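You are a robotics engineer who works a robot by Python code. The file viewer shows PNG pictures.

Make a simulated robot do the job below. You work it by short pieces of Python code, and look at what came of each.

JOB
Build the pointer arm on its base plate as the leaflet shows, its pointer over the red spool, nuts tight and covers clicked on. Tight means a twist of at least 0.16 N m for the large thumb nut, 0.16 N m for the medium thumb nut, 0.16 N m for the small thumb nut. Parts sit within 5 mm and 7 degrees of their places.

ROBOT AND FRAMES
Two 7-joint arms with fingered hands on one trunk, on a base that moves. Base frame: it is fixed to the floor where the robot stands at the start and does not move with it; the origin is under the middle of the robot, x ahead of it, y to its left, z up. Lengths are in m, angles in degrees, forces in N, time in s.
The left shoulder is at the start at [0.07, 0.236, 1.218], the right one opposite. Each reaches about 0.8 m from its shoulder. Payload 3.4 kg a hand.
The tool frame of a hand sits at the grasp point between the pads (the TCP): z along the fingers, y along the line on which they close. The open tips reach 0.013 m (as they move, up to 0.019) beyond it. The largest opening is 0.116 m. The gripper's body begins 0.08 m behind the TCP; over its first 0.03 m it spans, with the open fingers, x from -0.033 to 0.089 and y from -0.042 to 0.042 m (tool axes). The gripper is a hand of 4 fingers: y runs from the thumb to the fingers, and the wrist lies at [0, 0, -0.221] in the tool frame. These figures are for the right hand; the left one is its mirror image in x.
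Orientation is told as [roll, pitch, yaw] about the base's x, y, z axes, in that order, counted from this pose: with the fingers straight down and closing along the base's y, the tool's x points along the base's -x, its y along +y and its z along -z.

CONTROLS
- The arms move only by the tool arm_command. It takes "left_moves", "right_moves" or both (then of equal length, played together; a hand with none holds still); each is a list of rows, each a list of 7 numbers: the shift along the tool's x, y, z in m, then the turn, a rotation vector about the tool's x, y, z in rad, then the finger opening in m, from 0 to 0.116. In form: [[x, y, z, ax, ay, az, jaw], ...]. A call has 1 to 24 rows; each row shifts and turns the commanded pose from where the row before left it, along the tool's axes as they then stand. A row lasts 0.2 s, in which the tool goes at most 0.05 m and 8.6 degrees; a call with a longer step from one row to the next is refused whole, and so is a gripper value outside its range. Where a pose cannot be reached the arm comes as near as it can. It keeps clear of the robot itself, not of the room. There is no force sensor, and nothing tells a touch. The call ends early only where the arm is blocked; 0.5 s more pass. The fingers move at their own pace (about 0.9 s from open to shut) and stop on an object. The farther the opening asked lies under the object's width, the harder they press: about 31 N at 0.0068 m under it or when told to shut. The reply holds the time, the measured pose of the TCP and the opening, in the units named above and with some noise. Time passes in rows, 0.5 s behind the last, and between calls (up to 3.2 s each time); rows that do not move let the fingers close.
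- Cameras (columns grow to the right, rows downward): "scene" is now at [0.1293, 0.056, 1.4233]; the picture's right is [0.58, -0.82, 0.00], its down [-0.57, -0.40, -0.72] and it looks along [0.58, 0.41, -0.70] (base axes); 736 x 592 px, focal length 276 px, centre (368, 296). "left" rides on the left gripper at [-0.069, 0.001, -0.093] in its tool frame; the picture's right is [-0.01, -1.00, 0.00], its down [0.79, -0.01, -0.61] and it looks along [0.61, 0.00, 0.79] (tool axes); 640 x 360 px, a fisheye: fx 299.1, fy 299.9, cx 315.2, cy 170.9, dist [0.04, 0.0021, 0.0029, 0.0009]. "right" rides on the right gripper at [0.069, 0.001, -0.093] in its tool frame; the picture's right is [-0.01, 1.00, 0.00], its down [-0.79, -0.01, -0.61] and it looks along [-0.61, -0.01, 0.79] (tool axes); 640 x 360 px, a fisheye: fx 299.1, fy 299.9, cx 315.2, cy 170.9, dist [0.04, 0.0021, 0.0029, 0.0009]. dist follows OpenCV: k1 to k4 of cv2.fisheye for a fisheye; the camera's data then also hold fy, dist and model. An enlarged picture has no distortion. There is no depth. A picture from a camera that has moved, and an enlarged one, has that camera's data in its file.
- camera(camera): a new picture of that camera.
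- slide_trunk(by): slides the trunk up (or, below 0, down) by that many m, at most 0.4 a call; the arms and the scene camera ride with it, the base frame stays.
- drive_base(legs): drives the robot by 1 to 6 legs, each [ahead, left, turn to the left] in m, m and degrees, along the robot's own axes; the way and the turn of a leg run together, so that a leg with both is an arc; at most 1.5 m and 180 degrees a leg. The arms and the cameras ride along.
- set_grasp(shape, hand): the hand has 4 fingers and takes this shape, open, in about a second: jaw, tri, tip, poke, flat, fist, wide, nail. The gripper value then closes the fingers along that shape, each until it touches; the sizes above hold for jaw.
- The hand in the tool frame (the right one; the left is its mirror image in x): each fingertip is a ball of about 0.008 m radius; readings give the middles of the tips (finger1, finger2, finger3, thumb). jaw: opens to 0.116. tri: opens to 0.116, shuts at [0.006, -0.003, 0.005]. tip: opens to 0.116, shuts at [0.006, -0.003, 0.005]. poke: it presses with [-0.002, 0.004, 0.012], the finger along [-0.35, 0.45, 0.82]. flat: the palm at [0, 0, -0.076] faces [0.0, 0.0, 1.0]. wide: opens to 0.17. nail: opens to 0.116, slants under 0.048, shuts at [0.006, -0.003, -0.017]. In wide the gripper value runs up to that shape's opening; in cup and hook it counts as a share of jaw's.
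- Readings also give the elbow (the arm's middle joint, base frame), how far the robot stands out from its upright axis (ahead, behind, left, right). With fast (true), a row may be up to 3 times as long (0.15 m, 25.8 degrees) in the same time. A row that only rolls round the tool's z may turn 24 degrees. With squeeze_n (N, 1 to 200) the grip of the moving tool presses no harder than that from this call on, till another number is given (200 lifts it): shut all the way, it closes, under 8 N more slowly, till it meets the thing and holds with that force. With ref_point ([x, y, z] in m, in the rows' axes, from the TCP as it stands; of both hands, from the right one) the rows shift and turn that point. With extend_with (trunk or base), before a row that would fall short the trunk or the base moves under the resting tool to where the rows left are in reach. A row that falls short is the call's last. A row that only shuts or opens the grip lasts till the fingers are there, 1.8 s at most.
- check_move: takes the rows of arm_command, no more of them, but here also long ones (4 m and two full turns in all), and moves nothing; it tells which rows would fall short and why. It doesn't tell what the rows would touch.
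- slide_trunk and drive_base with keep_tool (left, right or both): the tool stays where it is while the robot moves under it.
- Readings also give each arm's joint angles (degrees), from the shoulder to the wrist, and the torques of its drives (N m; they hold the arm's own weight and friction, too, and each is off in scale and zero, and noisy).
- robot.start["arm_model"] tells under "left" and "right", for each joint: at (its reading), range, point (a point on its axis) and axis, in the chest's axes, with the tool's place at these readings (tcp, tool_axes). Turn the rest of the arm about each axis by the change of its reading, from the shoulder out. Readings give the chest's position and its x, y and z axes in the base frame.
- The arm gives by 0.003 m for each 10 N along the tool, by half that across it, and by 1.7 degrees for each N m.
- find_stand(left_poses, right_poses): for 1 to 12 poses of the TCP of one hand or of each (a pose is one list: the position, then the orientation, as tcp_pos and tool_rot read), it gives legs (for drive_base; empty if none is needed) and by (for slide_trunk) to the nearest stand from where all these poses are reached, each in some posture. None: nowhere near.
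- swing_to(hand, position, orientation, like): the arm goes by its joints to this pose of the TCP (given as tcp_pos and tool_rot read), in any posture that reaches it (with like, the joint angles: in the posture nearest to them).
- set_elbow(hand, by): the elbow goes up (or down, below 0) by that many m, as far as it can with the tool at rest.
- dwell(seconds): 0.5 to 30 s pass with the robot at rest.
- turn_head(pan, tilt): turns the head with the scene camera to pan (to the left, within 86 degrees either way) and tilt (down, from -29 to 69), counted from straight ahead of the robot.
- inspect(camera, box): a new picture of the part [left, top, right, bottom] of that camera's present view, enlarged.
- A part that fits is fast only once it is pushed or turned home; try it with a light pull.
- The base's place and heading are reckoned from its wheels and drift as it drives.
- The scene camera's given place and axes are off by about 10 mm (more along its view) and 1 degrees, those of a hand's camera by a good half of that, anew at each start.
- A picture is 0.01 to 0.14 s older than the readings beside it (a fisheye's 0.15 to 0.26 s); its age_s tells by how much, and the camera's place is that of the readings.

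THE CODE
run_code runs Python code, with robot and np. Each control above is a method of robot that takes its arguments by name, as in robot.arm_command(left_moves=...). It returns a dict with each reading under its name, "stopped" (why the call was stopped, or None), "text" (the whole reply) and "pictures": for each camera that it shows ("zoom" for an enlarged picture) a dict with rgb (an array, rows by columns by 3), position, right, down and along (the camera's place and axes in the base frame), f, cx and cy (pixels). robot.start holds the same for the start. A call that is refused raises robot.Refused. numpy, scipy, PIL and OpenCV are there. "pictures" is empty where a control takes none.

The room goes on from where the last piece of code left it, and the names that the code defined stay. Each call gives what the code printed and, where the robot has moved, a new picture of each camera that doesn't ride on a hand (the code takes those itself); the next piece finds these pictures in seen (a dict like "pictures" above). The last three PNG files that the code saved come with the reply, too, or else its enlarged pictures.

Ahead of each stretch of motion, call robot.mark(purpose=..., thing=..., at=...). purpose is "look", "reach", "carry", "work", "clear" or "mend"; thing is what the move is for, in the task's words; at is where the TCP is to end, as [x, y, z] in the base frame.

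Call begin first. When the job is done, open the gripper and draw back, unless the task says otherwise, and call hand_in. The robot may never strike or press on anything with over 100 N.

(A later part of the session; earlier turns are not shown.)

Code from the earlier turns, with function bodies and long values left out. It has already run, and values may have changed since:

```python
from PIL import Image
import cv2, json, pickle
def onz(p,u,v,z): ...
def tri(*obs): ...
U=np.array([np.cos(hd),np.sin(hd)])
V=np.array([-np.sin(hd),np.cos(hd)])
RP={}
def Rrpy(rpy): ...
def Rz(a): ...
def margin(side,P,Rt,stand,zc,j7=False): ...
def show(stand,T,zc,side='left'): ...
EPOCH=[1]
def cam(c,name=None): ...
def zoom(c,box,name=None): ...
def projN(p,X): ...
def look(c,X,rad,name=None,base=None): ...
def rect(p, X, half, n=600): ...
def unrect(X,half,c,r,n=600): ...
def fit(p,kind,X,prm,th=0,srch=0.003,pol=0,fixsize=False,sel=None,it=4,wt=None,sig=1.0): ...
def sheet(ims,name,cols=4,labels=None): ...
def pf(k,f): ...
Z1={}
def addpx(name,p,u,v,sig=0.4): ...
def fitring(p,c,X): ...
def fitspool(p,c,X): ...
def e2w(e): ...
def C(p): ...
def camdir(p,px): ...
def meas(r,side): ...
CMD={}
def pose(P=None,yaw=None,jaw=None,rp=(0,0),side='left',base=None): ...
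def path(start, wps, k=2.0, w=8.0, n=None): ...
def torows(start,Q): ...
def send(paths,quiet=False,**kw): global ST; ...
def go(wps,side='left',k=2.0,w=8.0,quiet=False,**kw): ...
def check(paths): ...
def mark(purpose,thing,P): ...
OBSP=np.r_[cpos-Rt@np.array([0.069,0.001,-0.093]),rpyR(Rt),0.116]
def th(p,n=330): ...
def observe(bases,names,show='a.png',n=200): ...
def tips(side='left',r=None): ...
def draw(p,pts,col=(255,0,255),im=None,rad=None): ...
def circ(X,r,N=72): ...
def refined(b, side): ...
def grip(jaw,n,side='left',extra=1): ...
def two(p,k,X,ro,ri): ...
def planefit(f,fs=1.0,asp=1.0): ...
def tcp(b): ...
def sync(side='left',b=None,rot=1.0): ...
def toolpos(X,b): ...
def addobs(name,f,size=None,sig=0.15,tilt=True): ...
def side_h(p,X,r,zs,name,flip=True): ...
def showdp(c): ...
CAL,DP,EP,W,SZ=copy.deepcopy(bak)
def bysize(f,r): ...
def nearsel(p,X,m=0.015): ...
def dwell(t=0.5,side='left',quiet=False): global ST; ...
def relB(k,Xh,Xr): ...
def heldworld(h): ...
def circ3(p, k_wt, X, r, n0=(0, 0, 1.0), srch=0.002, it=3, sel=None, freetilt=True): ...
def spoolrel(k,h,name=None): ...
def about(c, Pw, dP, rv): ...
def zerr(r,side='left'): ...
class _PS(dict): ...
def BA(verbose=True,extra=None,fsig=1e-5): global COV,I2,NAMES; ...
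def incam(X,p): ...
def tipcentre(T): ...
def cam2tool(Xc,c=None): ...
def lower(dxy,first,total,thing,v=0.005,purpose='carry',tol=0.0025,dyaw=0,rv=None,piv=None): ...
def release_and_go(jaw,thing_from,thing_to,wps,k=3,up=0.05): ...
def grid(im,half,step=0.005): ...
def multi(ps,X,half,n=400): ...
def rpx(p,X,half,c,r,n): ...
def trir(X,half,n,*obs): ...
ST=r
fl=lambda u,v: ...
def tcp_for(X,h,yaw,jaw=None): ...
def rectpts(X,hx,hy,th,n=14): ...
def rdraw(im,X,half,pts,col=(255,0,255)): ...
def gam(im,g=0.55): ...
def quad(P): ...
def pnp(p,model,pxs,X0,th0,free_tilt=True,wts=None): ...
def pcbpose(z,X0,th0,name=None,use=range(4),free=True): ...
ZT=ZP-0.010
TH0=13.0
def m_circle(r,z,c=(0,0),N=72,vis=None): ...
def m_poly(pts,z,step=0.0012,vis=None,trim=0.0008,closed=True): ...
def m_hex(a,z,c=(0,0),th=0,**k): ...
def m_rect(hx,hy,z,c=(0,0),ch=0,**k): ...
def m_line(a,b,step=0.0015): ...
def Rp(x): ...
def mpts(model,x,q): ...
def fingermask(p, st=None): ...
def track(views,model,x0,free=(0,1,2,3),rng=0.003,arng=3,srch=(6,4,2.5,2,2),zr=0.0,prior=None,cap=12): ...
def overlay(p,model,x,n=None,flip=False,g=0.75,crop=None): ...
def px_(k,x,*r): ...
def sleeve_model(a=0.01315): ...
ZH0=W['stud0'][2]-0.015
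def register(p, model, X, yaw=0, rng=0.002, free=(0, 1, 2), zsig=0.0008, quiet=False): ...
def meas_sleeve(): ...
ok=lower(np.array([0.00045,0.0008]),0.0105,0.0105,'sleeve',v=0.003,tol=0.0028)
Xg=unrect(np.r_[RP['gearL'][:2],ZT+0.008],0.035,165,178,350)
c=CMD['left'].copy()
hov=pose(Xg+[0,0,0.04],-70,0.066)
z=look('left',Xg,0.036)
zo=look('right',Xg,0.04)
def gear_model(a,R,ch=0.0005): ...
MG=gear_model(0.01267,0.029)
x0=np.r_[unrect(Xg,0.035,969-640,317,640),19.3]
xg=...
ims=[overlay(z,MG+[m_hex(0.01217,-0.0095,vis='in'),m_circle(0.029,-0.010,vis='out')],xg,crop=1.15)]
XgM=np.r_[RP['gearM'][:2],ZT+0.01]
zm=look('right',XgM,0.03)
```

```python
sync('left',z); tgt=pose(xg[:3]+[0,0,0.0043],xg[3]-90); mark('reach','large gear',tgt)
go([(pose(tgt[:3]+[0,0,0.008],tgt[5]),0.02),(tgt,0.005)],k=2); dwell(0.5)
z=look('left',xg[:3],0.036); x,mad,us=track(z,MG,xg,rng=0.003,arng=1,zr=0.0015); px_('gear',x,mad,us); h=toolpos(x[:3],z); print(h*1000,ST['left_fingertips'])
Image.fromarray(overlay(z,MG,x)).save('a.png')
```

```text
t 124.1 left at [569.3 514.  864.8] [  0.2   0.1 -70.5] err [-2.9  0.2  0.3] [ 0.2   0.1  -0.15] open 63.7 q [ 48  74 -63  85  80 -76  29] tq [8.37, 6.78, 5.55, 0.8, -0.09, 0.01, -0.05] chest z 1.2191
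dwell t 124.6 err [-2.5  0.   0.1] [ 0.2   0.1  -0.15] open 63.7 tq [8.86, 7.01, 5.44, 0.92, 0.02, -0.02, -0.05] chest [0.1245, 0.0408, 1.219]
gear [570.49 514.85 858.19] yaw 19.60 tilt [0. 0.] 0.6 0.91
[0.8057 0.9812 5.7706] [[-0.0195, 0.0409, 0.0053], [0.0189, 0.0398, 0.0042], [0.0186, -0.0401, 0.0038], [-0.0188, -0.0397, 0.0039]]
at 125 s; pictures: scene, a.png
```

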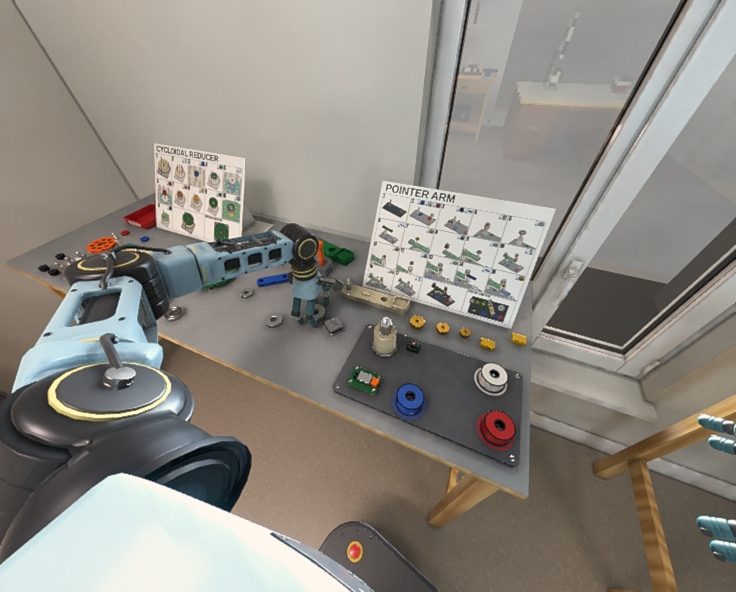

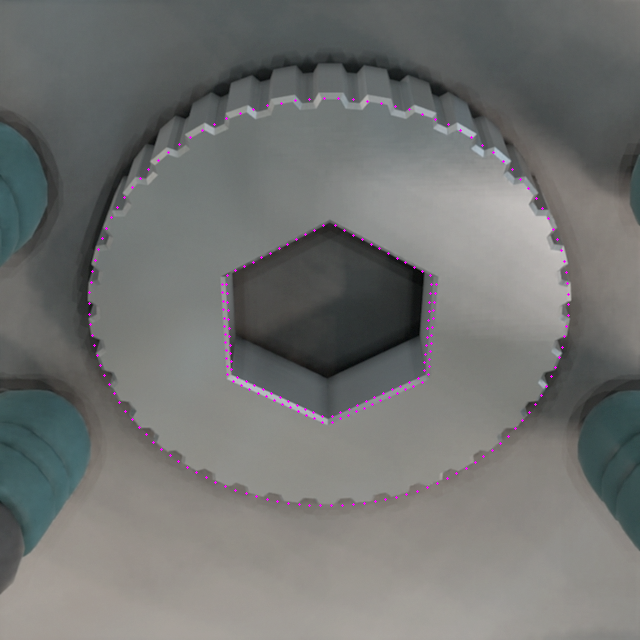

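```python
Xq=np.r_[0.5711,0.5138,ZT+0.010]
ims=[]
for p in (Z1['gearL','scene'],Z1['gearL','right']):
    im=grid(rect(p,Xq,0.032,640),0.032); im=rdraw(im,Xq,0.032,circ(Xq,0.029,144)); e=m_hex(0.01285,0,th=19.6)['P']+Xq; ims.append(rdraw(im,Xq,0.032,e))
sheet(ims,'a.png',2)
Xq2=np.r_[x[:2],x[2]]
im=grid(rect(z,Xq2,0.032,900),0.032); im=rdraw(im,Xq2,0.032,circ(Xq2,0.029,144)); Image.fromarray(im).save('b.png')
```

```text
at 125 s; pictures: a.png, b.png
```

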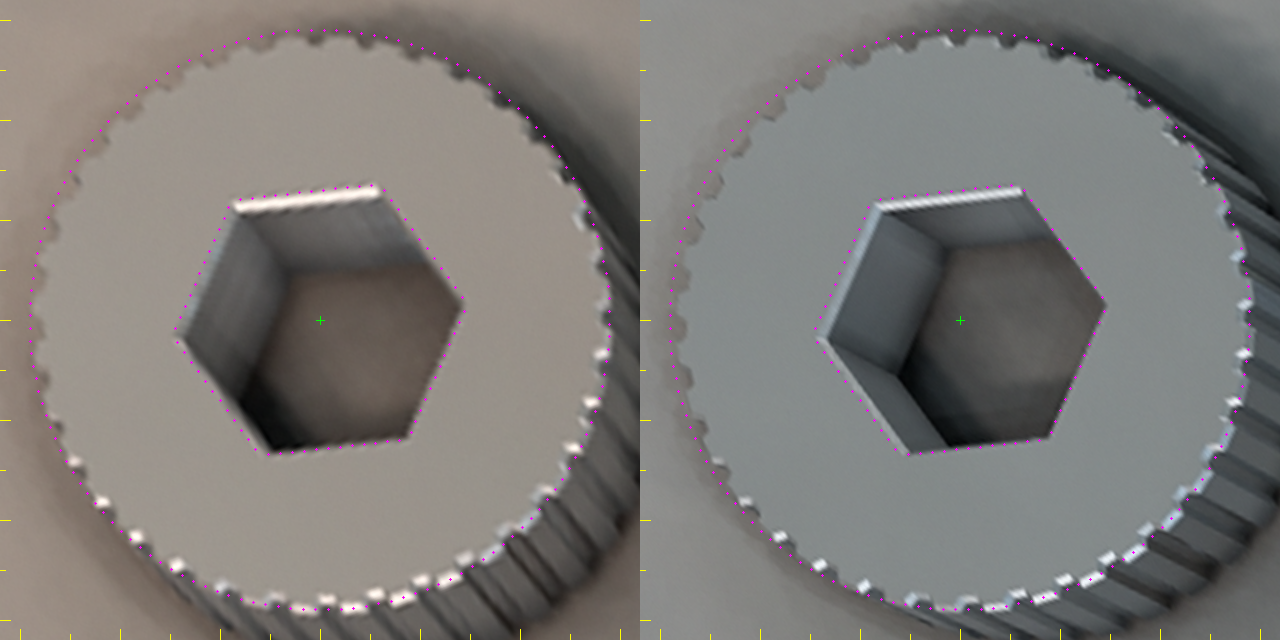

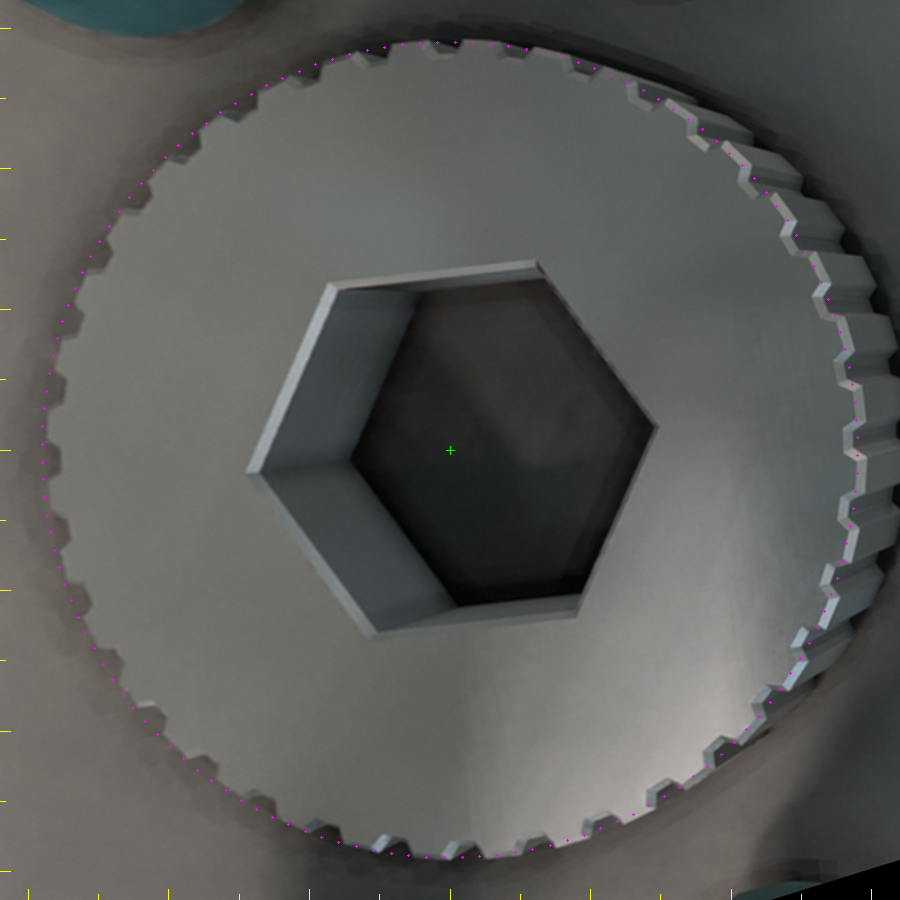

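```python
def m_teeth(R,z,n,ph=30,hw=0.2,vis=None):
    t=np.radians(ph+360/n*(np.arange(n)[:,None]+np.array([-hw,0,hw])*0.7)).ravel(); nn=np.c_[np.cos(t),np.sin(t),0*t]
    return dict(P=nn*R+[0,0,z],T=np.c_[-np.sin(t),np.cos(t),0*t],N=nn,vis=vis)
def gear_model(a,R,n,ph=30,ch=0.0005): return [m_hex(a,0),m_hex(a-ch,-ch,vis='in'),m_teeth(R-ch,0,n,ph),m_teeth(R,-ch,n,ph,vis='out')]
MG=gear_model(0.0127,0.029,36)
x,mad,us=track(z,MG,x,rng=0.001,arng=0,zr=0.001); px_('gear',x,mad,us); h=toolpos(x[:3],z); print(h*1000)
c=CMD['left'].copy(); q=c.copy(); q[:3]+=Rrpy(c[3:6])@np.array([h[0]*0.7,h[1]*0.7,h[2]-0.004]); mark('reach','large gear',q)
send({'left':np.array([q])},quiet=True); r=grip(0.0,12); print(r['left_fingertips'],tipcentre(r['left_fingertips'])*1000)
z=look('left',x[:3],0.036); x,mad,us=track(z,MG,x,rng=0.002,arng=2,zr=0.001,free=range(6)); px_('held',x,mad,us); hG=toolpos(x[:3],z); dth=x[3]-tcp(z)[5]; print(hG*1000,dth)
Image.fromarray(overlay(z,MG,x)).save('a.png')
```

```text
gear [570.76 514.02 859.32] yaw 19.80 tilt [0. 0.] 0.18 0.93
[-0.0695  0.9588  4.6456]
t 126.0 left at [569.6 514.2 863.7] [  0.2   0.1 -70.5] err [-3.3  0.2 -0.1] [ 0.2   0.1  -0.15] open 45.4 q [ 48  74 -63  85  80 -76  29] tq [7.92, 6.75, 5.04, 0.65, 0.0, 0.03, -0.1] chest z 1.2191
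[[-0.0187, 0.0308, 0.005], [0.0195, 0.0301, 0.0053], [0.0198, -0.0315, 0.004], [-0.0187, -0.0308, 0.0042]] [ 0.4769 -0.3967 36.2814]
held [570.82 514.04 859.45] yaw 19.72 tilt [ 0.02 -0.12] 0.18 0.9
[-0.4044  0.4906  4.0281] 90.10561305907686
at 126 s; pictures: scene, a.png
```

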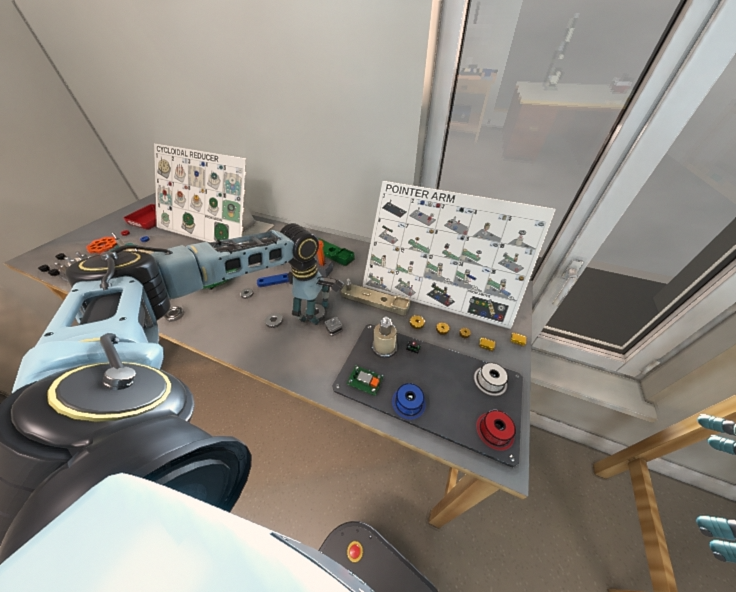

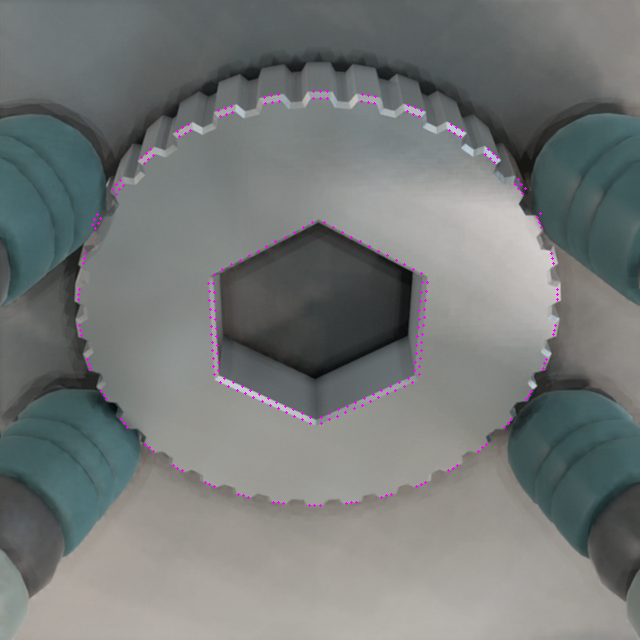

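```python
sync('left',z); c=CMD['left'].copy(); o0=ST['left_opening']
hov=tcp_for(np.r_[W['stud0'][:2],ZH0+0.006+0.010],hG,TH0-dth); mark('carry','large gear',hov)
r=go([(pose(c[:3]+[0,0,0.012]),0.008)],k=1.5)
if abs(r['left_opening']-o0)<0.004:
    r=go([(pose(c[:3]+[0,-0.005,0.07]),0.025),(pose([0.58,0.38,hov[2]+0.03],hov[5]),0.035),(pose(hov[:3]+[0,0,0.027],hov[5]),0.025),(hov,0.008)],k=2.5); dwell(0.5)
    MST=[m_circle(0.004,0,N=40),m_circle(0.005,-0.001,N=40,vis='outch')]
    def meas_gear(M,h,dth,stud,MST,thick=0.010,zhex=None,R=0.036,name='a.png'):
        m=tcp(cam('left')); Xh=m[:3]+Rrpy(m[3:6])@h; z=look('left',Xh,R)
        x,mad,us=track(z,M,np.r_[Xh,m[5]+dth],free=range(6),rng=0.001,arng=1); px_('held',x,mad,us); print('in tool',toolpos(x[:3],z)*1000,x[3]-m[5])
        z2=look('left',stud,0.014); xs,mad,us=track(z2,MST,np.r_[stud,0],free=(0,1),rng=0.004,arng=0); px_('stud',xs,mad,us)
        sheet([overlay(z,M,x),overlay(z2,MST,xs)],name,2); return x,xs,z
    zc=zoom('left',[250,10,390,130]); register(zc,[m_circle(0.029,0),m_circle(0.030,-0.001,vis='outch')],W['collar'])
    x,xs,z=meas_gear(MG,hG,dth,W['stud0'],MST); print('to go',(xs[:3]-x[:3])*1000,(W['stud0']-x[:3])*1000)
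    zo=look('right',np.r_[W['stud0'][:2],ZH0],0.04); Image.fromarray(zo['rgb'][::-1,::-1]).save('b.png')
```

```text
t 127.1 left at [571.2 513.7 875.6] [  0.3   0.1 -70.5] err [ 1.  -0.5  0.1] [ 0.3   0.1  -0.11] open 43.0 q [ 49  75 -62  86  81 -78  29] tq [8.9, 7.7, 6.13, 0.99, 0.06, -0.11, -0.06] chest z 1.219
t 131.1 left at [586.2 290.6 974.7] [ -0.3   0.1 -77.2] err [ 1.4 -2.8  0. ] [-0.3   0.1  -0.09] open 42.1 q [  64   55  -61  106   78 -100   58] tq [10.73, 3.2, 6.06, 1.32, 0.03, -0.04, -0.08] chest z 1.2153
dwell t 131.6 err [ 1.9 -2.3  0.3] [-0.3   0.    0.01] open 42.1 tq [11.0, 2.41, 5.95, 1.34, 0.0, -0.06, -0.05] chest [0.1227, 0.0385, 1.2153]
registered left [-0.4  -0.05  0.85] mad 0.29 used 0.62
held [586.15 291.33 970.95] yaw 14.55 tilt [-0.12 -0.  ] 0.18 0.82
in tool [-0.6925 -0.1985  3.9806] 91.69225779664046
stud [585.41 292.72 969.67] yaw 0.00 tilt [0. 0.] 0.7 0.6
to go [-0.7314  1.3969 -1.2811] [-0.809   1.7975 -1.2811]
at 132 s; pictures: scene, a.png, b.png
```

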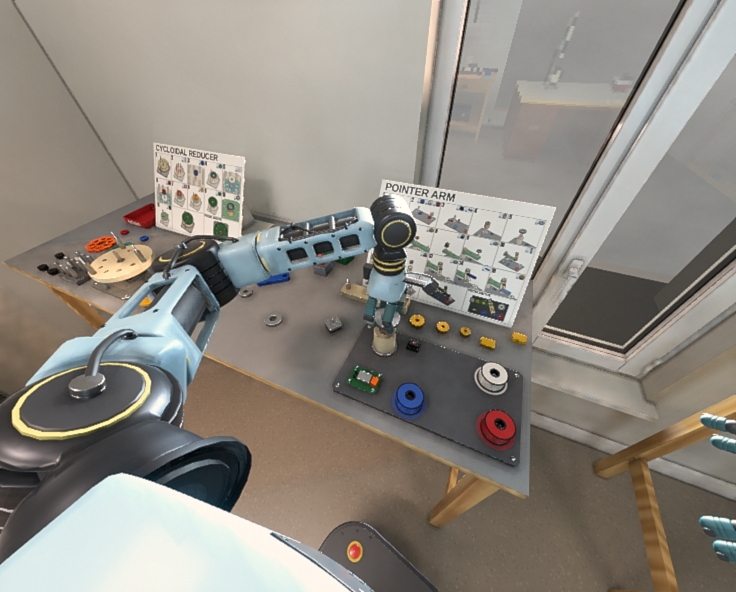

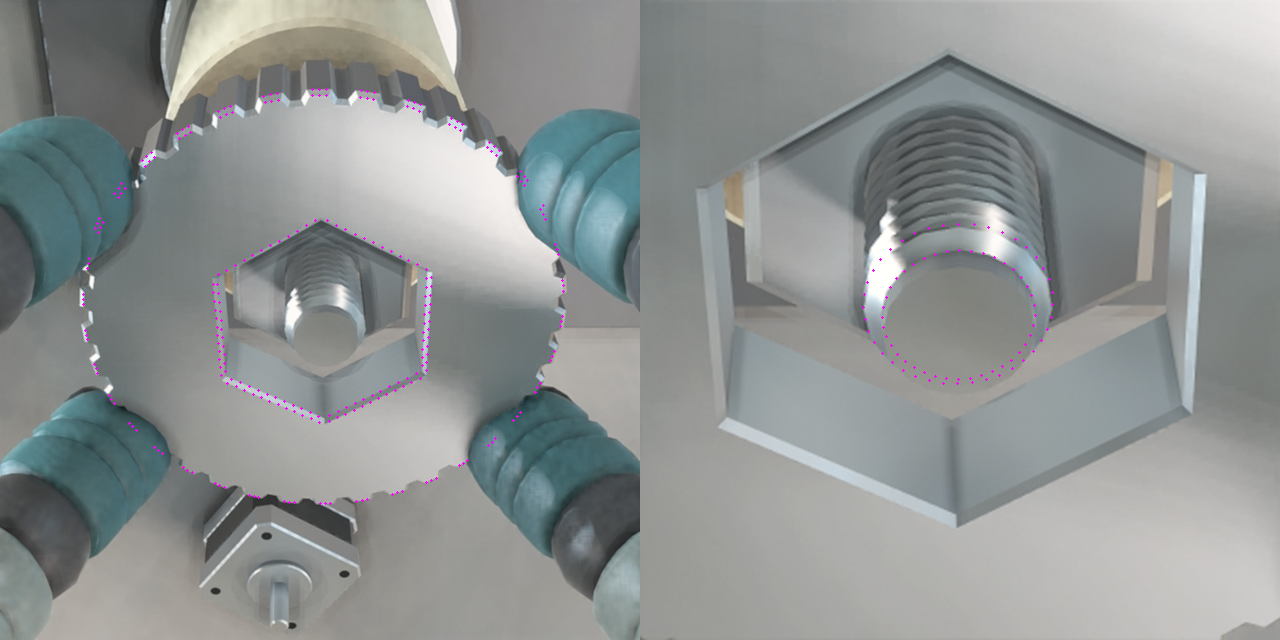

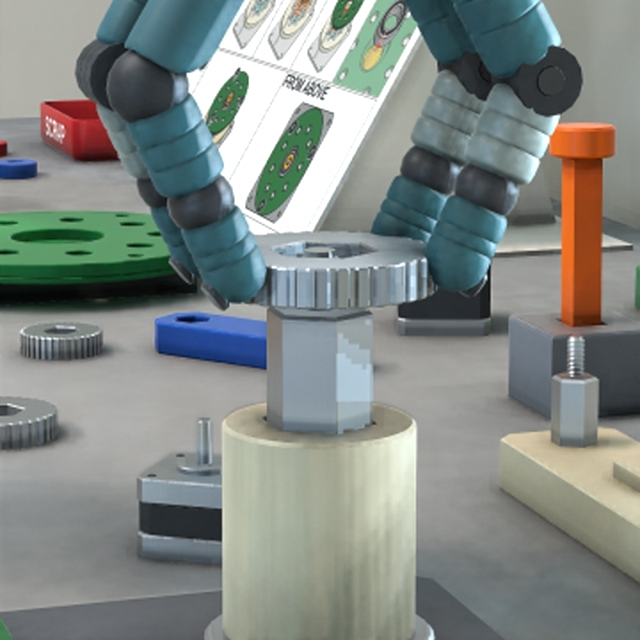

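```python
hG=toolpos(x[:3],z); dth=x[3]-tcp(z)[5]; sync('left',z)
c=CMD['left'].copy(); q=about(c,x[:3],np.array([-0.0008,0.0018,-0.0025]),[0,0,TH0-x[3]]); mark('carry','large gear',q)
go([(q,0.003)],k=1); dwell(0.5)
zc=zoom('left',[250,10,390,130]); register(zc,[m_circle(0.029,0),m_circle(0.030,-0.001,vis='outch')],W['collar'])
x,xs,z=meas_gear(MG,hG,dth,W['stud0'],MST); d=(W['stud0']-x[:3]); print('to go',(xs[:3]-x[:3])*1000,d*1000)
gap=x[2]-0.010-ZH0; total=x[2]-0.010-(W['collar'][2]+0.055)
if np.linalg.norm(d[:2])<0.0012 and abs(x[3]-TH0)<0.8:
    ok=lower(d[:2]*0.8,gap+0.0055,total-0.0004,'large gear',v=0.004,tol=0.0028); dwell(0.5)
    zo=look('right',np.r_[W['stud0'][:2],ZH0-0.02],0.04); Image.fromarray(zo['rgb'][::-1,::-1]).save('b.png')
```

```text
t 132.6 left at [585.8 295.8 970.7] [  0.    0.2 -78.8] err [ 0.4  1.9 -1.7] [ 0.33  0.22 -0.11] open 42.1 q [  63   56  -61  106   77 -100   57] tq [10.54, 3.23, 5.74, 1.2, -0.01, -0.06, -0.09] chest z 1.2153
dwell t 133.1 err [ 0.4  1.8 -1.7] [ 0.33  0.22 -0.11] open 42.1 tq [10.77, 2.25, 5.6, 1.39, -0.03, -0.04, -0.07] chest [0.1226, 0.0385, 1.2153]
registered left [0.36 0.12 0.17] mad 0.29 used 0.66
held [584.82 294.63 968.2 ] yaw 12.92 tilt [ 0.1  -0.21] 0.15 0.8
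in tool [-0.7249 -0.2277  3.8802] 91.73695561173112
stud [585.44 292.76 969.67] yaw 0.00 tilt [0. 0.] 0.55 0.61
to go [ 0.6125 -1.8678  1.4698] [ 0.5126 -1.5018  1.4698]
at 133 s; pictures: scene, a.png
```

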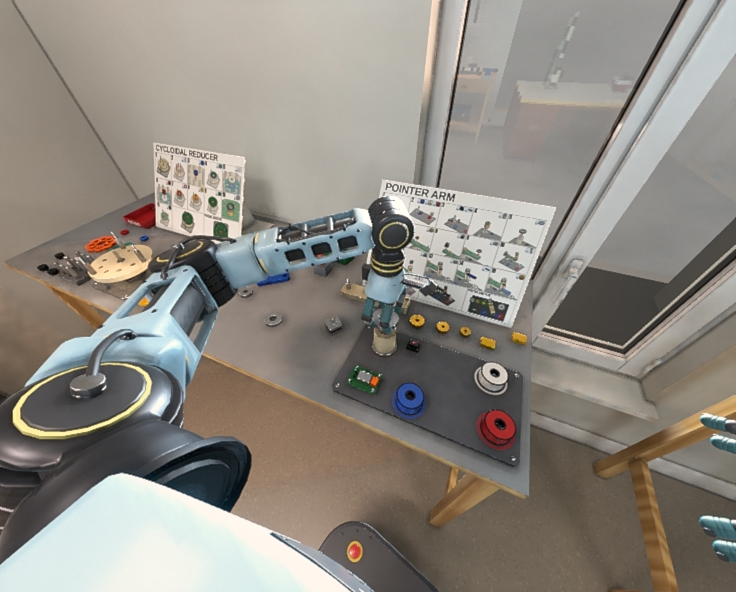

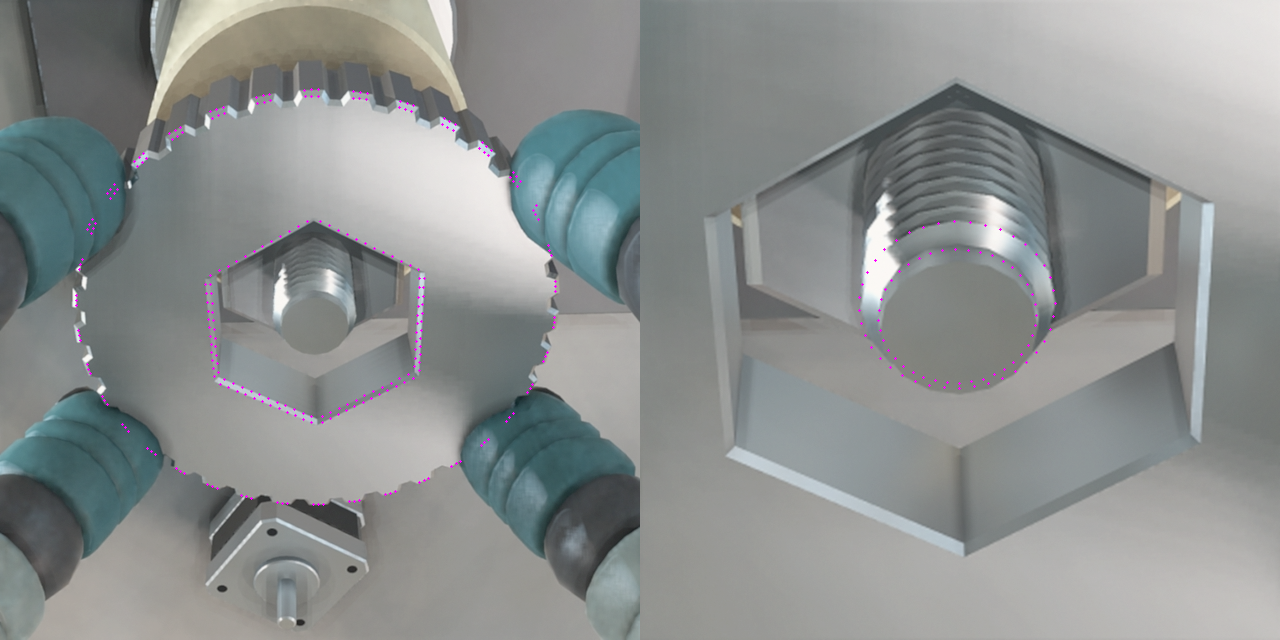

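```python
ok=lower(np.array([0.0004,-0.0011]),gap+0.005,total-0.0004,'large gear',v=0.003,tol=0.0028); dwell(0.5)
zo=look('right',np.r_[W['stud0'][:2],ZH0-0.02],0.04); Image.fromarray(zo['rgb'][::-1,::-1]).save('b.png'); cam('left','a.png')
```

```text
t 134.8 left at [586.6 293.5 964. ] [ -0.1   0.2 -78.8] err [0.8 0.7 0.1] [ 0.23  0.22 -0.11] open 42.1 q [ 62  55 -62 106  76 -99  57] tq [11.01, 2.05, 5.88, 1.4, 0.08, 0.5, -0.05] chest z 1.2153
t 137.0 left at [585.7 293.3 939.5] [  0.    0.2 -78.8] err [-0.1  0.5  0.4] [ 0.33  0.22 -0.11] open 42.4 q [ 60  55 -63 105  74 -96  56] tq [10.49, 1.74, 5.28, 0.74, -0.25, 0.61, -0.12] chest z 1.2157
dz at end 2.1
dwell t 137.5 err [-0.1  0.5  0.4] [ 0.33  0.12 -0.11] open 42.4 tq [10.5, 1.97, 5.54, 1.28, -0.31, 0.7, -0.1] chest [0.1226, 0.0414, 1.2157]
at 138 s; pictures: scene, b.png, a.png
```

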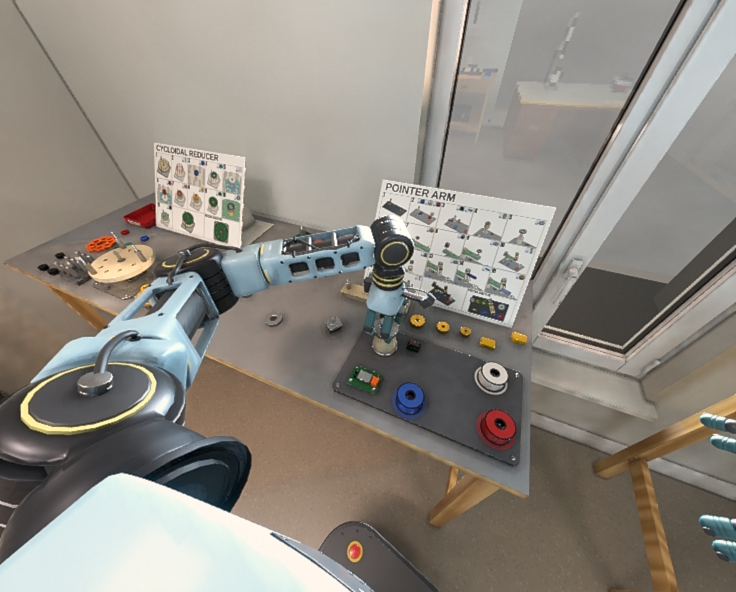

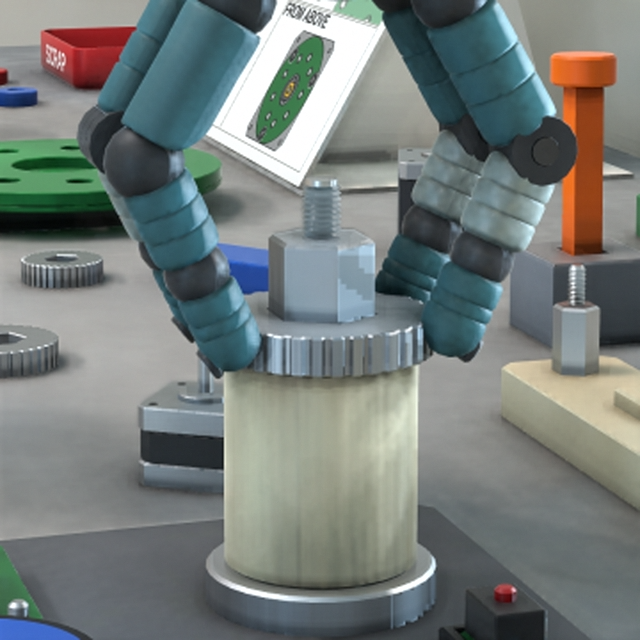

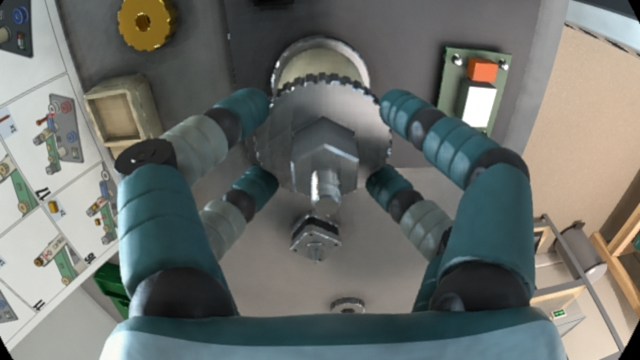

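```python
Xgr=np.r_[0.80,0.70,ZT+0.020]
def rect2(p,X,hu,hv,s=0.00025):
    a,b=np.meshgrid((np.arange(int(2*hv/s))-(int(2*hv/s)-1)/2)*s,(np.arange(int(2*hu/s))-(int(2*hu/s)-1)/2)*s)
    XY=np.array(X[:2])-a[...,None]*V-b[...,None]*U; px=projN(C(p),np.c_[XY.reshape(-1,2),np.full(a.size,X[2])]).astype(np.float32)
    im=cv2.remap(p['rgb'],px[:,0].reshape(a.shape),px[:,1].reshape(a.shape),cv2.INTER_CUBIC); return gam(im,0.7)
def unrect2(X,hu,hv,c,r,s=0.00025): return np.r_[np.array(X[:2])-(c-(int(2*hv/s)-1)/2)*s*V-(r-(int(2*hu/s)-1)/2)*s*U,X[2]]
sheet([rect2(Z1['green','scene'],Xgr,0.07,0.15),rect2(Z1['green','right'],Xgr,0.07,0.15)],'a.png',1)
zo=look('right',np.r_[0.76,0.68,0.89],0.13); Image.fromarray(zo['rgb'][::-1,::-1]).save('b.png')
Xbe=np.r_[0.705,0.41,ZT+0.018]
sheet([rect2(Z1['beige','scene'],Xbe,0.05,0.12,0.0002),rect2(Z1['beige','right'],Xbe,0.05,0.12,0.0002)],'c.png',1)
```

```text
at 138 s; pictures: a.png, b.png, c.png
```

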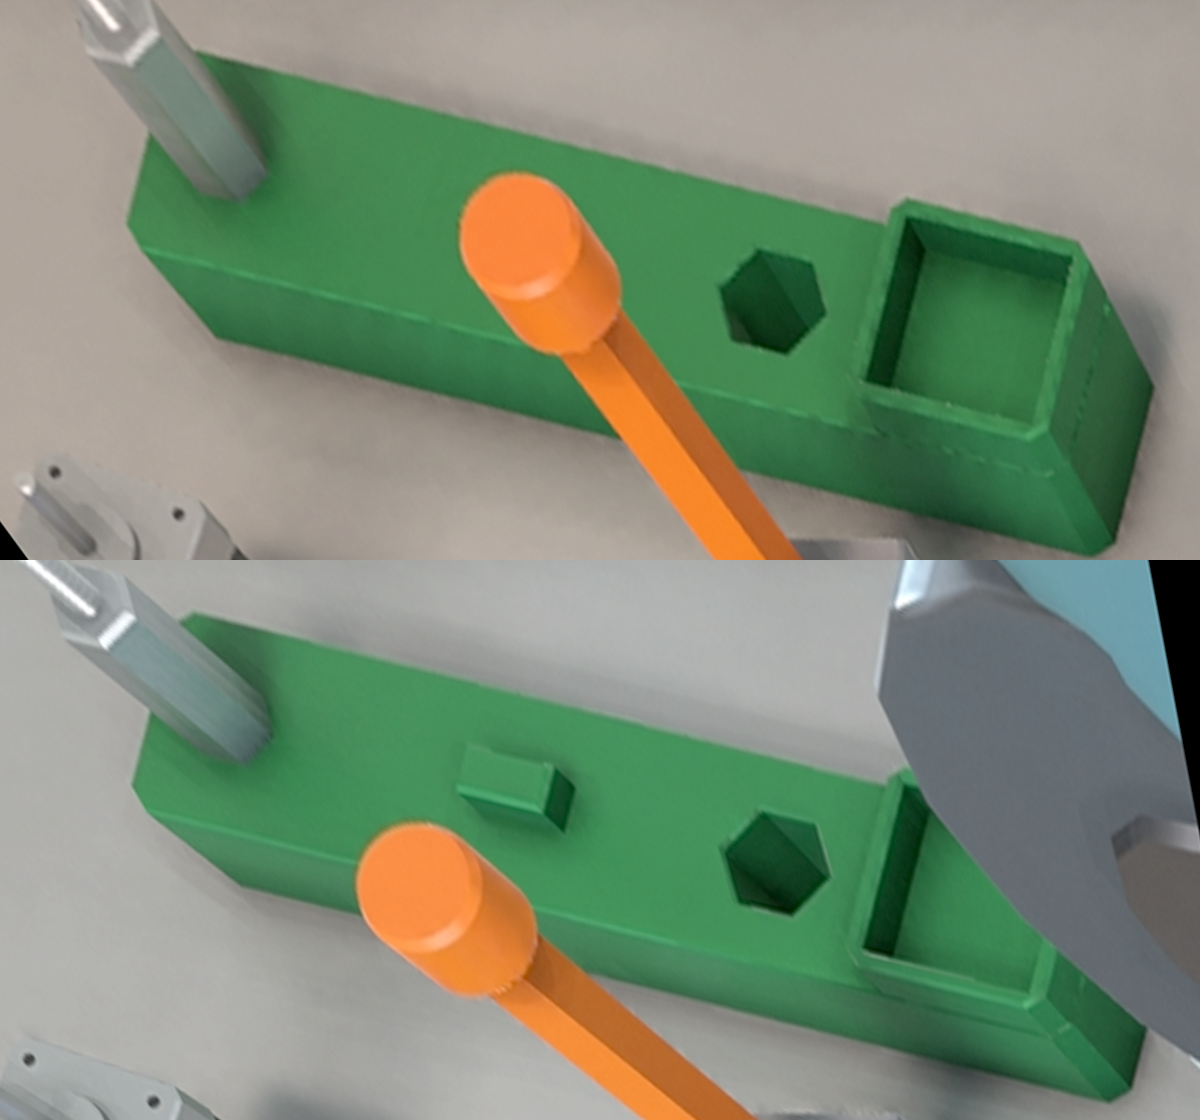

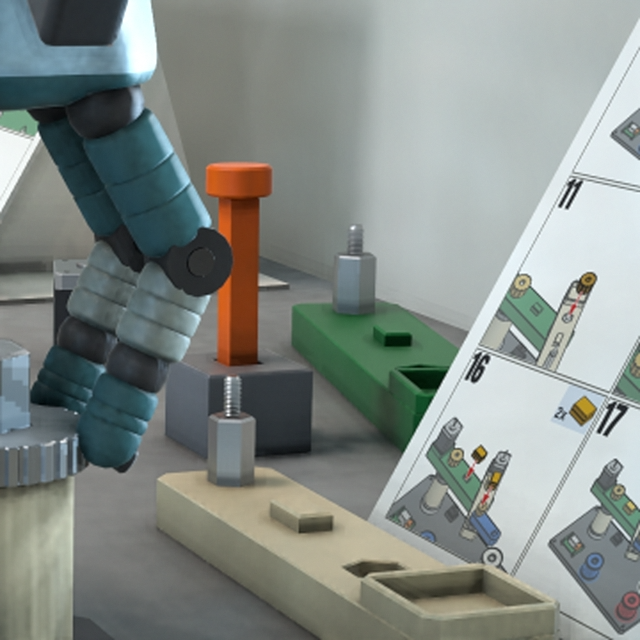

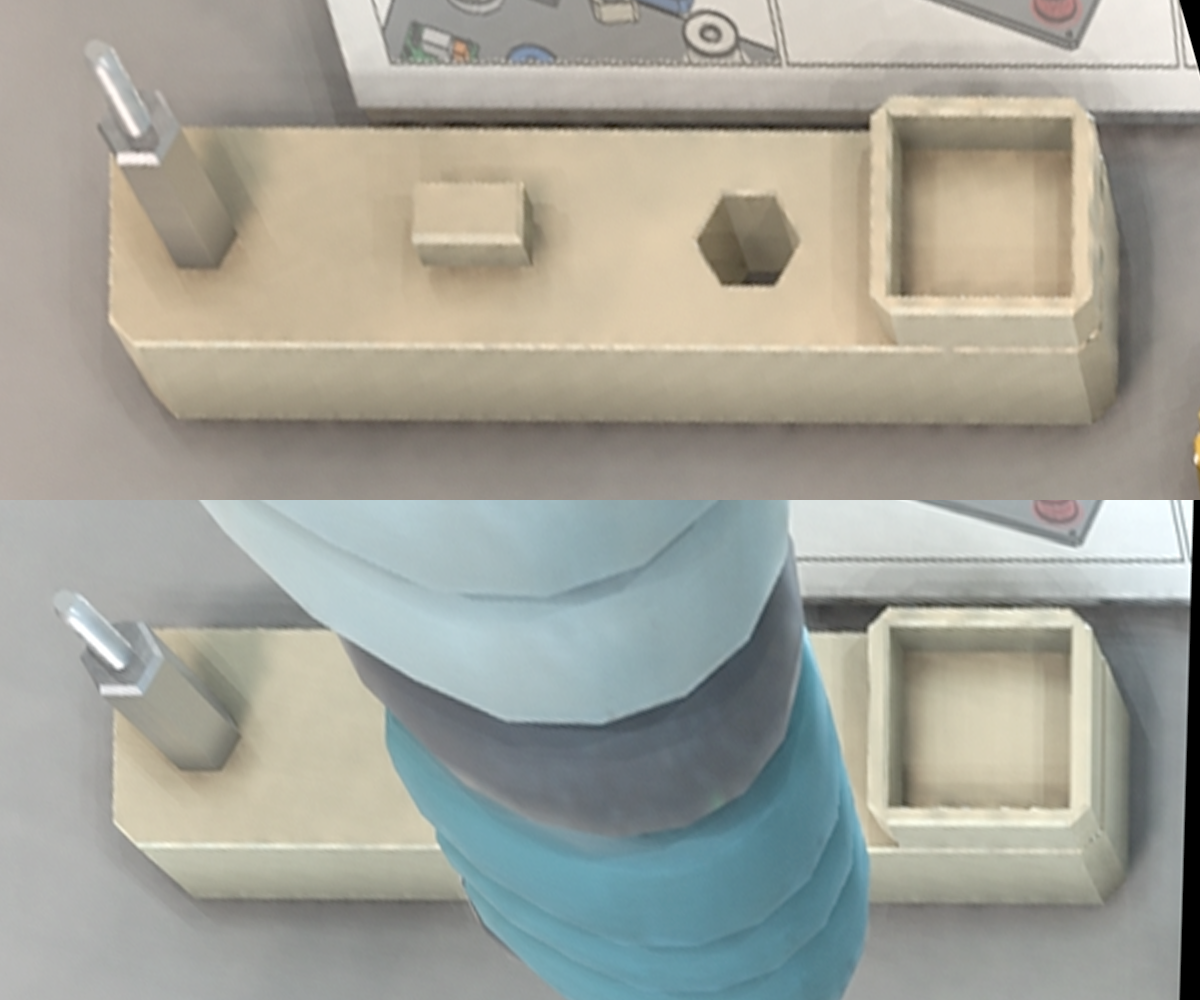

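```python
W['gHole']=unrect2(Xgr,0.07,0.15,773,300); gs=unrect2(Xgr,0.07,0.15,228,165); dd_=gs-W['gHole']; gth=np.degrees(np.arctan2(dd_[1],dd_[0])); print(W['gHole'],np.linalg.norm(dd_),gth)
for px in [(300,275),(450,323)]: X=onz(C(zo),*fl(*px),ZT); print('back edge u',X[:2]@U,X)
print('ptr',tri((C(Z1['green','scene']),*projN(C(Z1['green','scene']),unrect2(Xgr,0.07,0.15,520,232))[0]),(C(Z1['green','right']),*projN(C(Z1['green','right']),unrect2(Xgr,0.07,0.15,418,879-560))[0]),(C(zo),*fl(239,164))))
ex=np.array([np.cos(np.radians(gth)),np.sin(np.radians(gth)),0]); Pg=W['gHole']+0.045*ex
P0=W['stud0']; e0_=np.r_[-V,0]; st1=P0+0.14*e0_; e1_=Rz(np.radians(-60))@e0_; st2=st1+0.11*e1_
z_=lambda P,z:np.r_[P[:2],z]
TB={'green':(z_(Pg,.865),-90.6),'greenh':(z_(Pg,1.0),-90.6),'greenpl':(z_(P0+0.045*e0_,.95),-257),'greenplh':(z_(P0+0.045*e0_,1.0),-257),'nutL':(z_(RP['nutL'],.864),-77),'post':(z_(P0,.97),-77),'motL':(z_(RP['motL'],.885),-77),'pocket':(z_(P0-0.057*e0_,1.03),-77),'gearM':(z_(RP['gearM'],.864),-77),'gearMh':(z_(RP['gearM'],.9),-77),'st1':(z_(st1,1.0),-77),'beige':(z_(RP['beige'],.865),-77),'motS':(z_(RP['motS'],.87),-77),'motSh':(z_(RP['motS'],.95),-77),'st2':(z_(st2,1.03),-77),'nutS':(z_(RP['nutS'],.864),-77),'bluepl':(z_(st2+0.035*e0_,1.02),-257),'cov1':(z_(RP['cov1'],.864),-77)}
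for stand in ((0.157,0.263,-20),(0.18,0.24,-20)):
    print(stand); show(stand,TB,1.218); print(margin('right',OBSP[:3],Rrpy(OBSP[3:6]),stand,1.218,True))
```

```text
[0.805  0.6566 0.8693] 0.14036782038629808 89.38750532347999
back edge u 1.0486220901300587 [0.8331 1.0339 0.8493]
back edge u 1.0562350970349719 [0.8773 0.88   0.8493]
ptr (array([0.7143, 0.6148, 0.9636]), [0.001, 0.0009, 0.0005])
(0.157, 0.263, -20)
   green 3 0.576 [  76   57 -104   25  110  -72  -15] [ 0.23  0.45 -0.05]
   greenh 19 0.56 [ 102   26  111   41 -117  -81  -43] [0.3  0.38 0.04]
   greenpl 37 0.366 [  97   44 -106  113   90  -78  -78] [0.28 0.4  0.02]
   greenplh 36 0.363 [ 110   43 -111  114  100  -77  -80] [0.28 0.4  0.06]
   nutL 42 0.469 [  81   39 -101   84   85  -73   79] [ 0.29  0.38 -0.04]
   post 35 0.332 [ 105   53 -112  122   93  -77  100] [0.25 0.44 0.04]
   motL 50 0.52 [-13  95 -17  64 109 -65   3] [0.1  0.51 0.01]
   pocket 30 0.296 [ 119   66 -114  130  100  -85   94] [0.19 0.47 0.06]
   gearM 28 0.262 [ 50 119 -93 138  71 -50  58] [-0.01  0.49  0.07]
   gearMh 22 0.245 [ 55 125 -90 142  78 -56  53] [-0.04  0.48  0.08]
   st1 36 0.439 [ 108   23 -111   93  106  -76   98] [0.32 0.32 0.07]
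   beige 42 0.431 [ 76  63 -95  96  82 -73  67] [ 0.21  0.47 -0.04]
   motS 42 0.295 [ 56  84 -82 130  70 -73  82] [ 0.12  0.5  -0.03]
   motSh 42 0.271 [-18 105   3 136  89 -69  82] [0.12 0.5  0.06]
   st2 32 0.448 [ 105    9 -100   90  105  -82  112] [0.33 0.25 0.07]
   nutS 22 0.557 [ 75   9 -88  43  80 -79  68] [ 0.33  0.25 -0.07]
   bluepl 26 0.481 [ 97   3 -94  79  98 -87 -71] [0.34 0.22 0.03]
   cov1 -50 0.591 None None
(np.float64(25.007881799187032), np.float64(0.5318147179418578), array([ 105.8015,   48.6768, -121.5831,   58.3481,  -27.9659,   89.9921,  -15.6303,    0.2628,   -0.4273,    0.0396]))
(0.18, 0.24, -20)
   green 13 0.566 [ 73  66 -95  36 103 -72 -12] [ 0.2   0.47 -0.04]
   greenh 29 0.55 [ 103   25  110   48 -116  -80  -50] [0.3  0.38 0.04]
   greenpl 38 0.334 [  99   49 -109  121   89  -76  -76] [0.27 0.42 0.02]
   greenplh 35 0.331 [ 107   49 -108  122   97  -80  -77] [0.26 0.42 0.05]
   nutL 43 0.44 [  82   45 -103   93   83  -72   83] [ 0.28  0.41 -0.03]
   post 35 0.3 [ 101   60 -108  129   90  -80  101] [0.23 0.46 0.02]
   motL 51 0.518 [ 22  96 -54  65 111 -64  -1] [0.08 0.51 0.01]
   pocket 32 0.266 [-31 115  35 137 106 -76  92] [0.15 0.48 0.1 ]
   gearM 23 0.258 [ 42 124 -93 139  72 -43  55] [-0.02  0.48  0.1 ]
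   gearMh 22 0.241 [ 119    1  125  143  -81  -46 -105] [0.31 0.26 0.12]
   st1 38 0.406 [ 106   29 -108  102  102  -77  103] [0.31 0.34 0.06]
   beige 43 0.407 [ 75  70 -96 102  80 -72  67] [ 0.18  0.48 -0.03]
   motS 48 0.274 [-10  93 -20 135  70 -67  82] [0.09 0.51 0.  ]
   motSh 42 0.247 [ 21 102 -36 141  86 -73  79] [0.07 0.51 0.05]
   st2 35 0.416 [ 111   12 -105  100  109  -77  115] [0.32 0.26 0.09]
   nutS 41 0.526 [  80   18 -100   61   88  -74   77] [ 0.33  0.29 -0.05]
   bluepl 30 0.449 [103   7 -99  90 103 -82 -66] [0.34 0.24 0.06]
   cov1 20 0.559 [ 76   4 -91  42  82 -78  72] [ 0.33  0.22 -0.07]
(np.float64(29.076635989384883), np.float64(0.4993810204146604), array([ 105.9668,   56.8935, -116.0331,   72.4946,  -34.0912,   85.9234,   -9.0453,    0.2351,   -0.4531,    0.0349]))
at 138 s; pictures: none, as the robot has not moved
```

```python
sync('left'); c=CMD['left'].copy()
b0=np.array(ST['robot x, y, heading']); b1=np.array([0.185,0.245,-20.0])
Rb0=Rz(np.radians(b0[2])); Rb1=Rz(np.radians(b1[2]))
hovB=np.r_[Pg[:2],1.0]; pre=Rb0@(Rb1.T@(hovB-np.r_[b1[:2],0]))+np.r_[b0[:2],0]; pre=pose(pre,gth-180+b0[2]-b1[2],0.066); print(pre)
r=release_and_go(0.060,'large gear','green link',[(pose(c[:3]+[0,0,0.062],jaw=0.060),0.025),(pre,0.045)])
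dth_=np.radians(b1[2]-b0[2]); v=(Rz(-dth_/2)@Rb0.T@np.r_[b1[:2]-b0[:2],0])[:2]/np.sinc(dth_/2/np.pi); print(v)
mark('reach','green link',hovB)
r=robot.drive_base(legs=[[float(v[0]),float(v[1]),float(b1[2]-b0[2])]],keep_tool='right'); print(r['text']); ST=r
EPOCH[0]=2; EP[2]=np.zeros(3)
```

```text
[  0.5426   0.6865   1.       0.       0.     -70.4125   0.066 ]
t 143.8 left at [ 542.5  687.8 1000.3] [  0.1   0.  -70.4] err [-0.1  1.3  0.3] [0.1  0.   0.01] open 64.2 q [ 63  76 -51  55  77 -96  -5] tq [8.55, 5.99, 4.62, 0.93, -0.08, -0.1, -0.02] chest z 1.2185
[0.0316 0.2109]
time: 148.8
left_tcp_pos: [0.8186, 0.6931, 1.0028]
left_tool_rot: [0.1, 0.1, -91.7]
left_opening: 0.0642
left_shape: tri
left_fingertips: [[-0.0191, 0.0418, 0.0041], [0.0201, 0.0407, 0.0053], [0.0195, -0.0409, 0.004], [-0.0194, -0.0401, 0.0037]]
left_joint angles: [64.2, 76.4, -53.0, 55.1, 78.3, -96.0, -4.5]
left_joint torques: [7.94, 5.63, 4.5, 0.91, -0.06, -0.06, -0.05]
left_elbow: [0.5134, 0.65, 1.1932]
right_tcp_pos: [0.5399, -0.1864, 1.0518]
right_tool_rot: [0.0, -43.7, 85.2]
right_opening: 0.1161
right_shape: jaw
right_fingertips: [[0.0186, 0.0656, 0.0045], [-0.0192, 0.0658, 0.0049], [-0.0192, -0.066, 0.0047], [0.0194, -0.0661, 0.0047]]
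right_joint angles: [52.4, 50.9, -31.1, 76.4, 106.2, -109.4, -172.2]
right_joint torques: [11.46, 3.34, 4.88, 1.85, 0.63, 0.06, -0.07]
right_elbow: [0.2451, -0.2503, 1.1245]
trunk travel left (down, up): [-0.725, 0.215]
robot x, y, heading: [0.1904, 0.2459, -21.2]
stands out: [0.576, 0.263, 0.695, 0.511]
chest position: [0.1926, 0.2435, 1.2178]
chest axes: [[0.9322, -0.3621, -0.0023], [0.3621, 0.9322, -0.0006], [0.0024, -0.0003, 1.0]]
head pan, tilt: [35.2, 44.1]
at 149 s; pictures: scene
```

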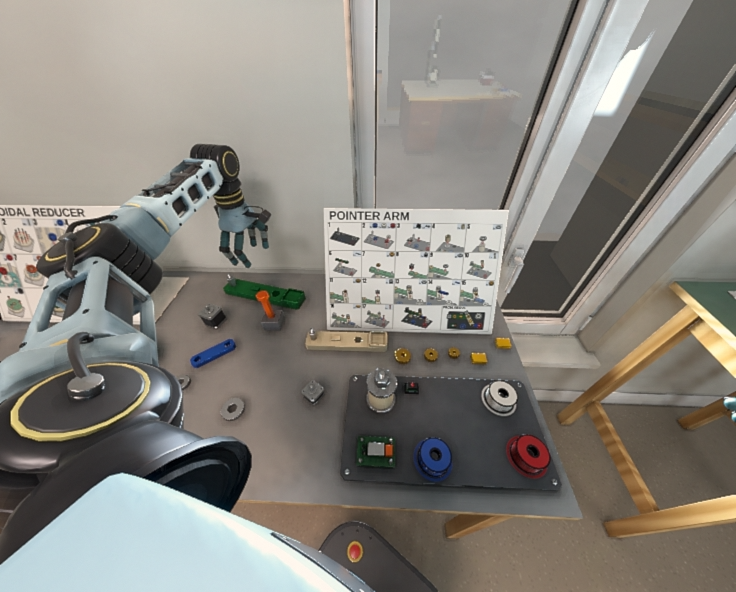

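```python
dwell(0.5,quiet=True)
S20=cam('scene'); R20=cam('right'); L20=cam('left')
observe([S20],['plB','plW','plR'],None); BA(False); print(EP[2]*[1000,1000,57.3])
observe([S20,R20],['plB','plW','plR','ringR'],None)
zs=look('scene',W['stud0'],0.02); f=fit(zs,'circle',W['stud0'],[0.004],srch=0.001); pf('stud',f); addobs('stud0',f,None,sig=0.1)
BA(['stud0']); print(EP[2]*[1000,1000,57.3])
zoom('scene',[320,215,420,300],'a.png'); zoom('scene',[410,215,510,300],'b.png'); zoom('scene',[395,290,500,340],'c.png')
```

```text
plB scene [501.4742 173.7031 889.2929] th -0.00 [24.9957] mad 0.018 inl 1.00
plW scene [647.3833  53.052  889.2854] th -0.00 [24.9916] mad 0.028 inl 1.00
plR scene [549.2389  11.2853 889.2456] th 0.00 [24.9993] mad 0.030 inl 1.00
BA chi2 375.5 (edges 273.3 of 1686)
[-0.6354  3.002   0.5633]
plB scene [502.1959 176.2873 889.3163] th -0.00 [24.9884] mad 0.025 inl 1.00
plW scene [649.3742  56.9704 889.3065] th -0.00 [25.0032] mad 0.027 inl 1.00
plR scene [551.5854  14.2622 889.2689] th -0.00 [24.9966] mad 0.025 inl 1.00
ringR scene [551.7828  13.6149 859.3684] th -0.00 [34.0295] mad 0.033 inl 0.66
plB right [502.8271 173.936  889.3163] th -0.00 [24.8385] mad 0.059 inl 0.83
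plW right [649.1397  55.6172 889.3065] th -0.00 [24.8353] mad 0.052 inl 0.98
plR right [551.8394  13.3636 889.2689] th 0.00 [24.8705] mad 0.032 inl 0.98
ringR right [552.052   12.9296 859.3684] th -0.00 [33.9167] mad 0.042 inl 0.70
stud [584.8127 292.957  969.6949] th -0.00 [4.3788] mad 0.087 inl 0.66
BA chi2 406.1 (edges 292.3 of 1824)
stud0 [585.37 293.13 969.53] sd [0.33 0.33 1.35] 5
[-0.8498  2.4011  0.5921]
at 149 s; pictures: scene, a.png, b.png, c.png
```

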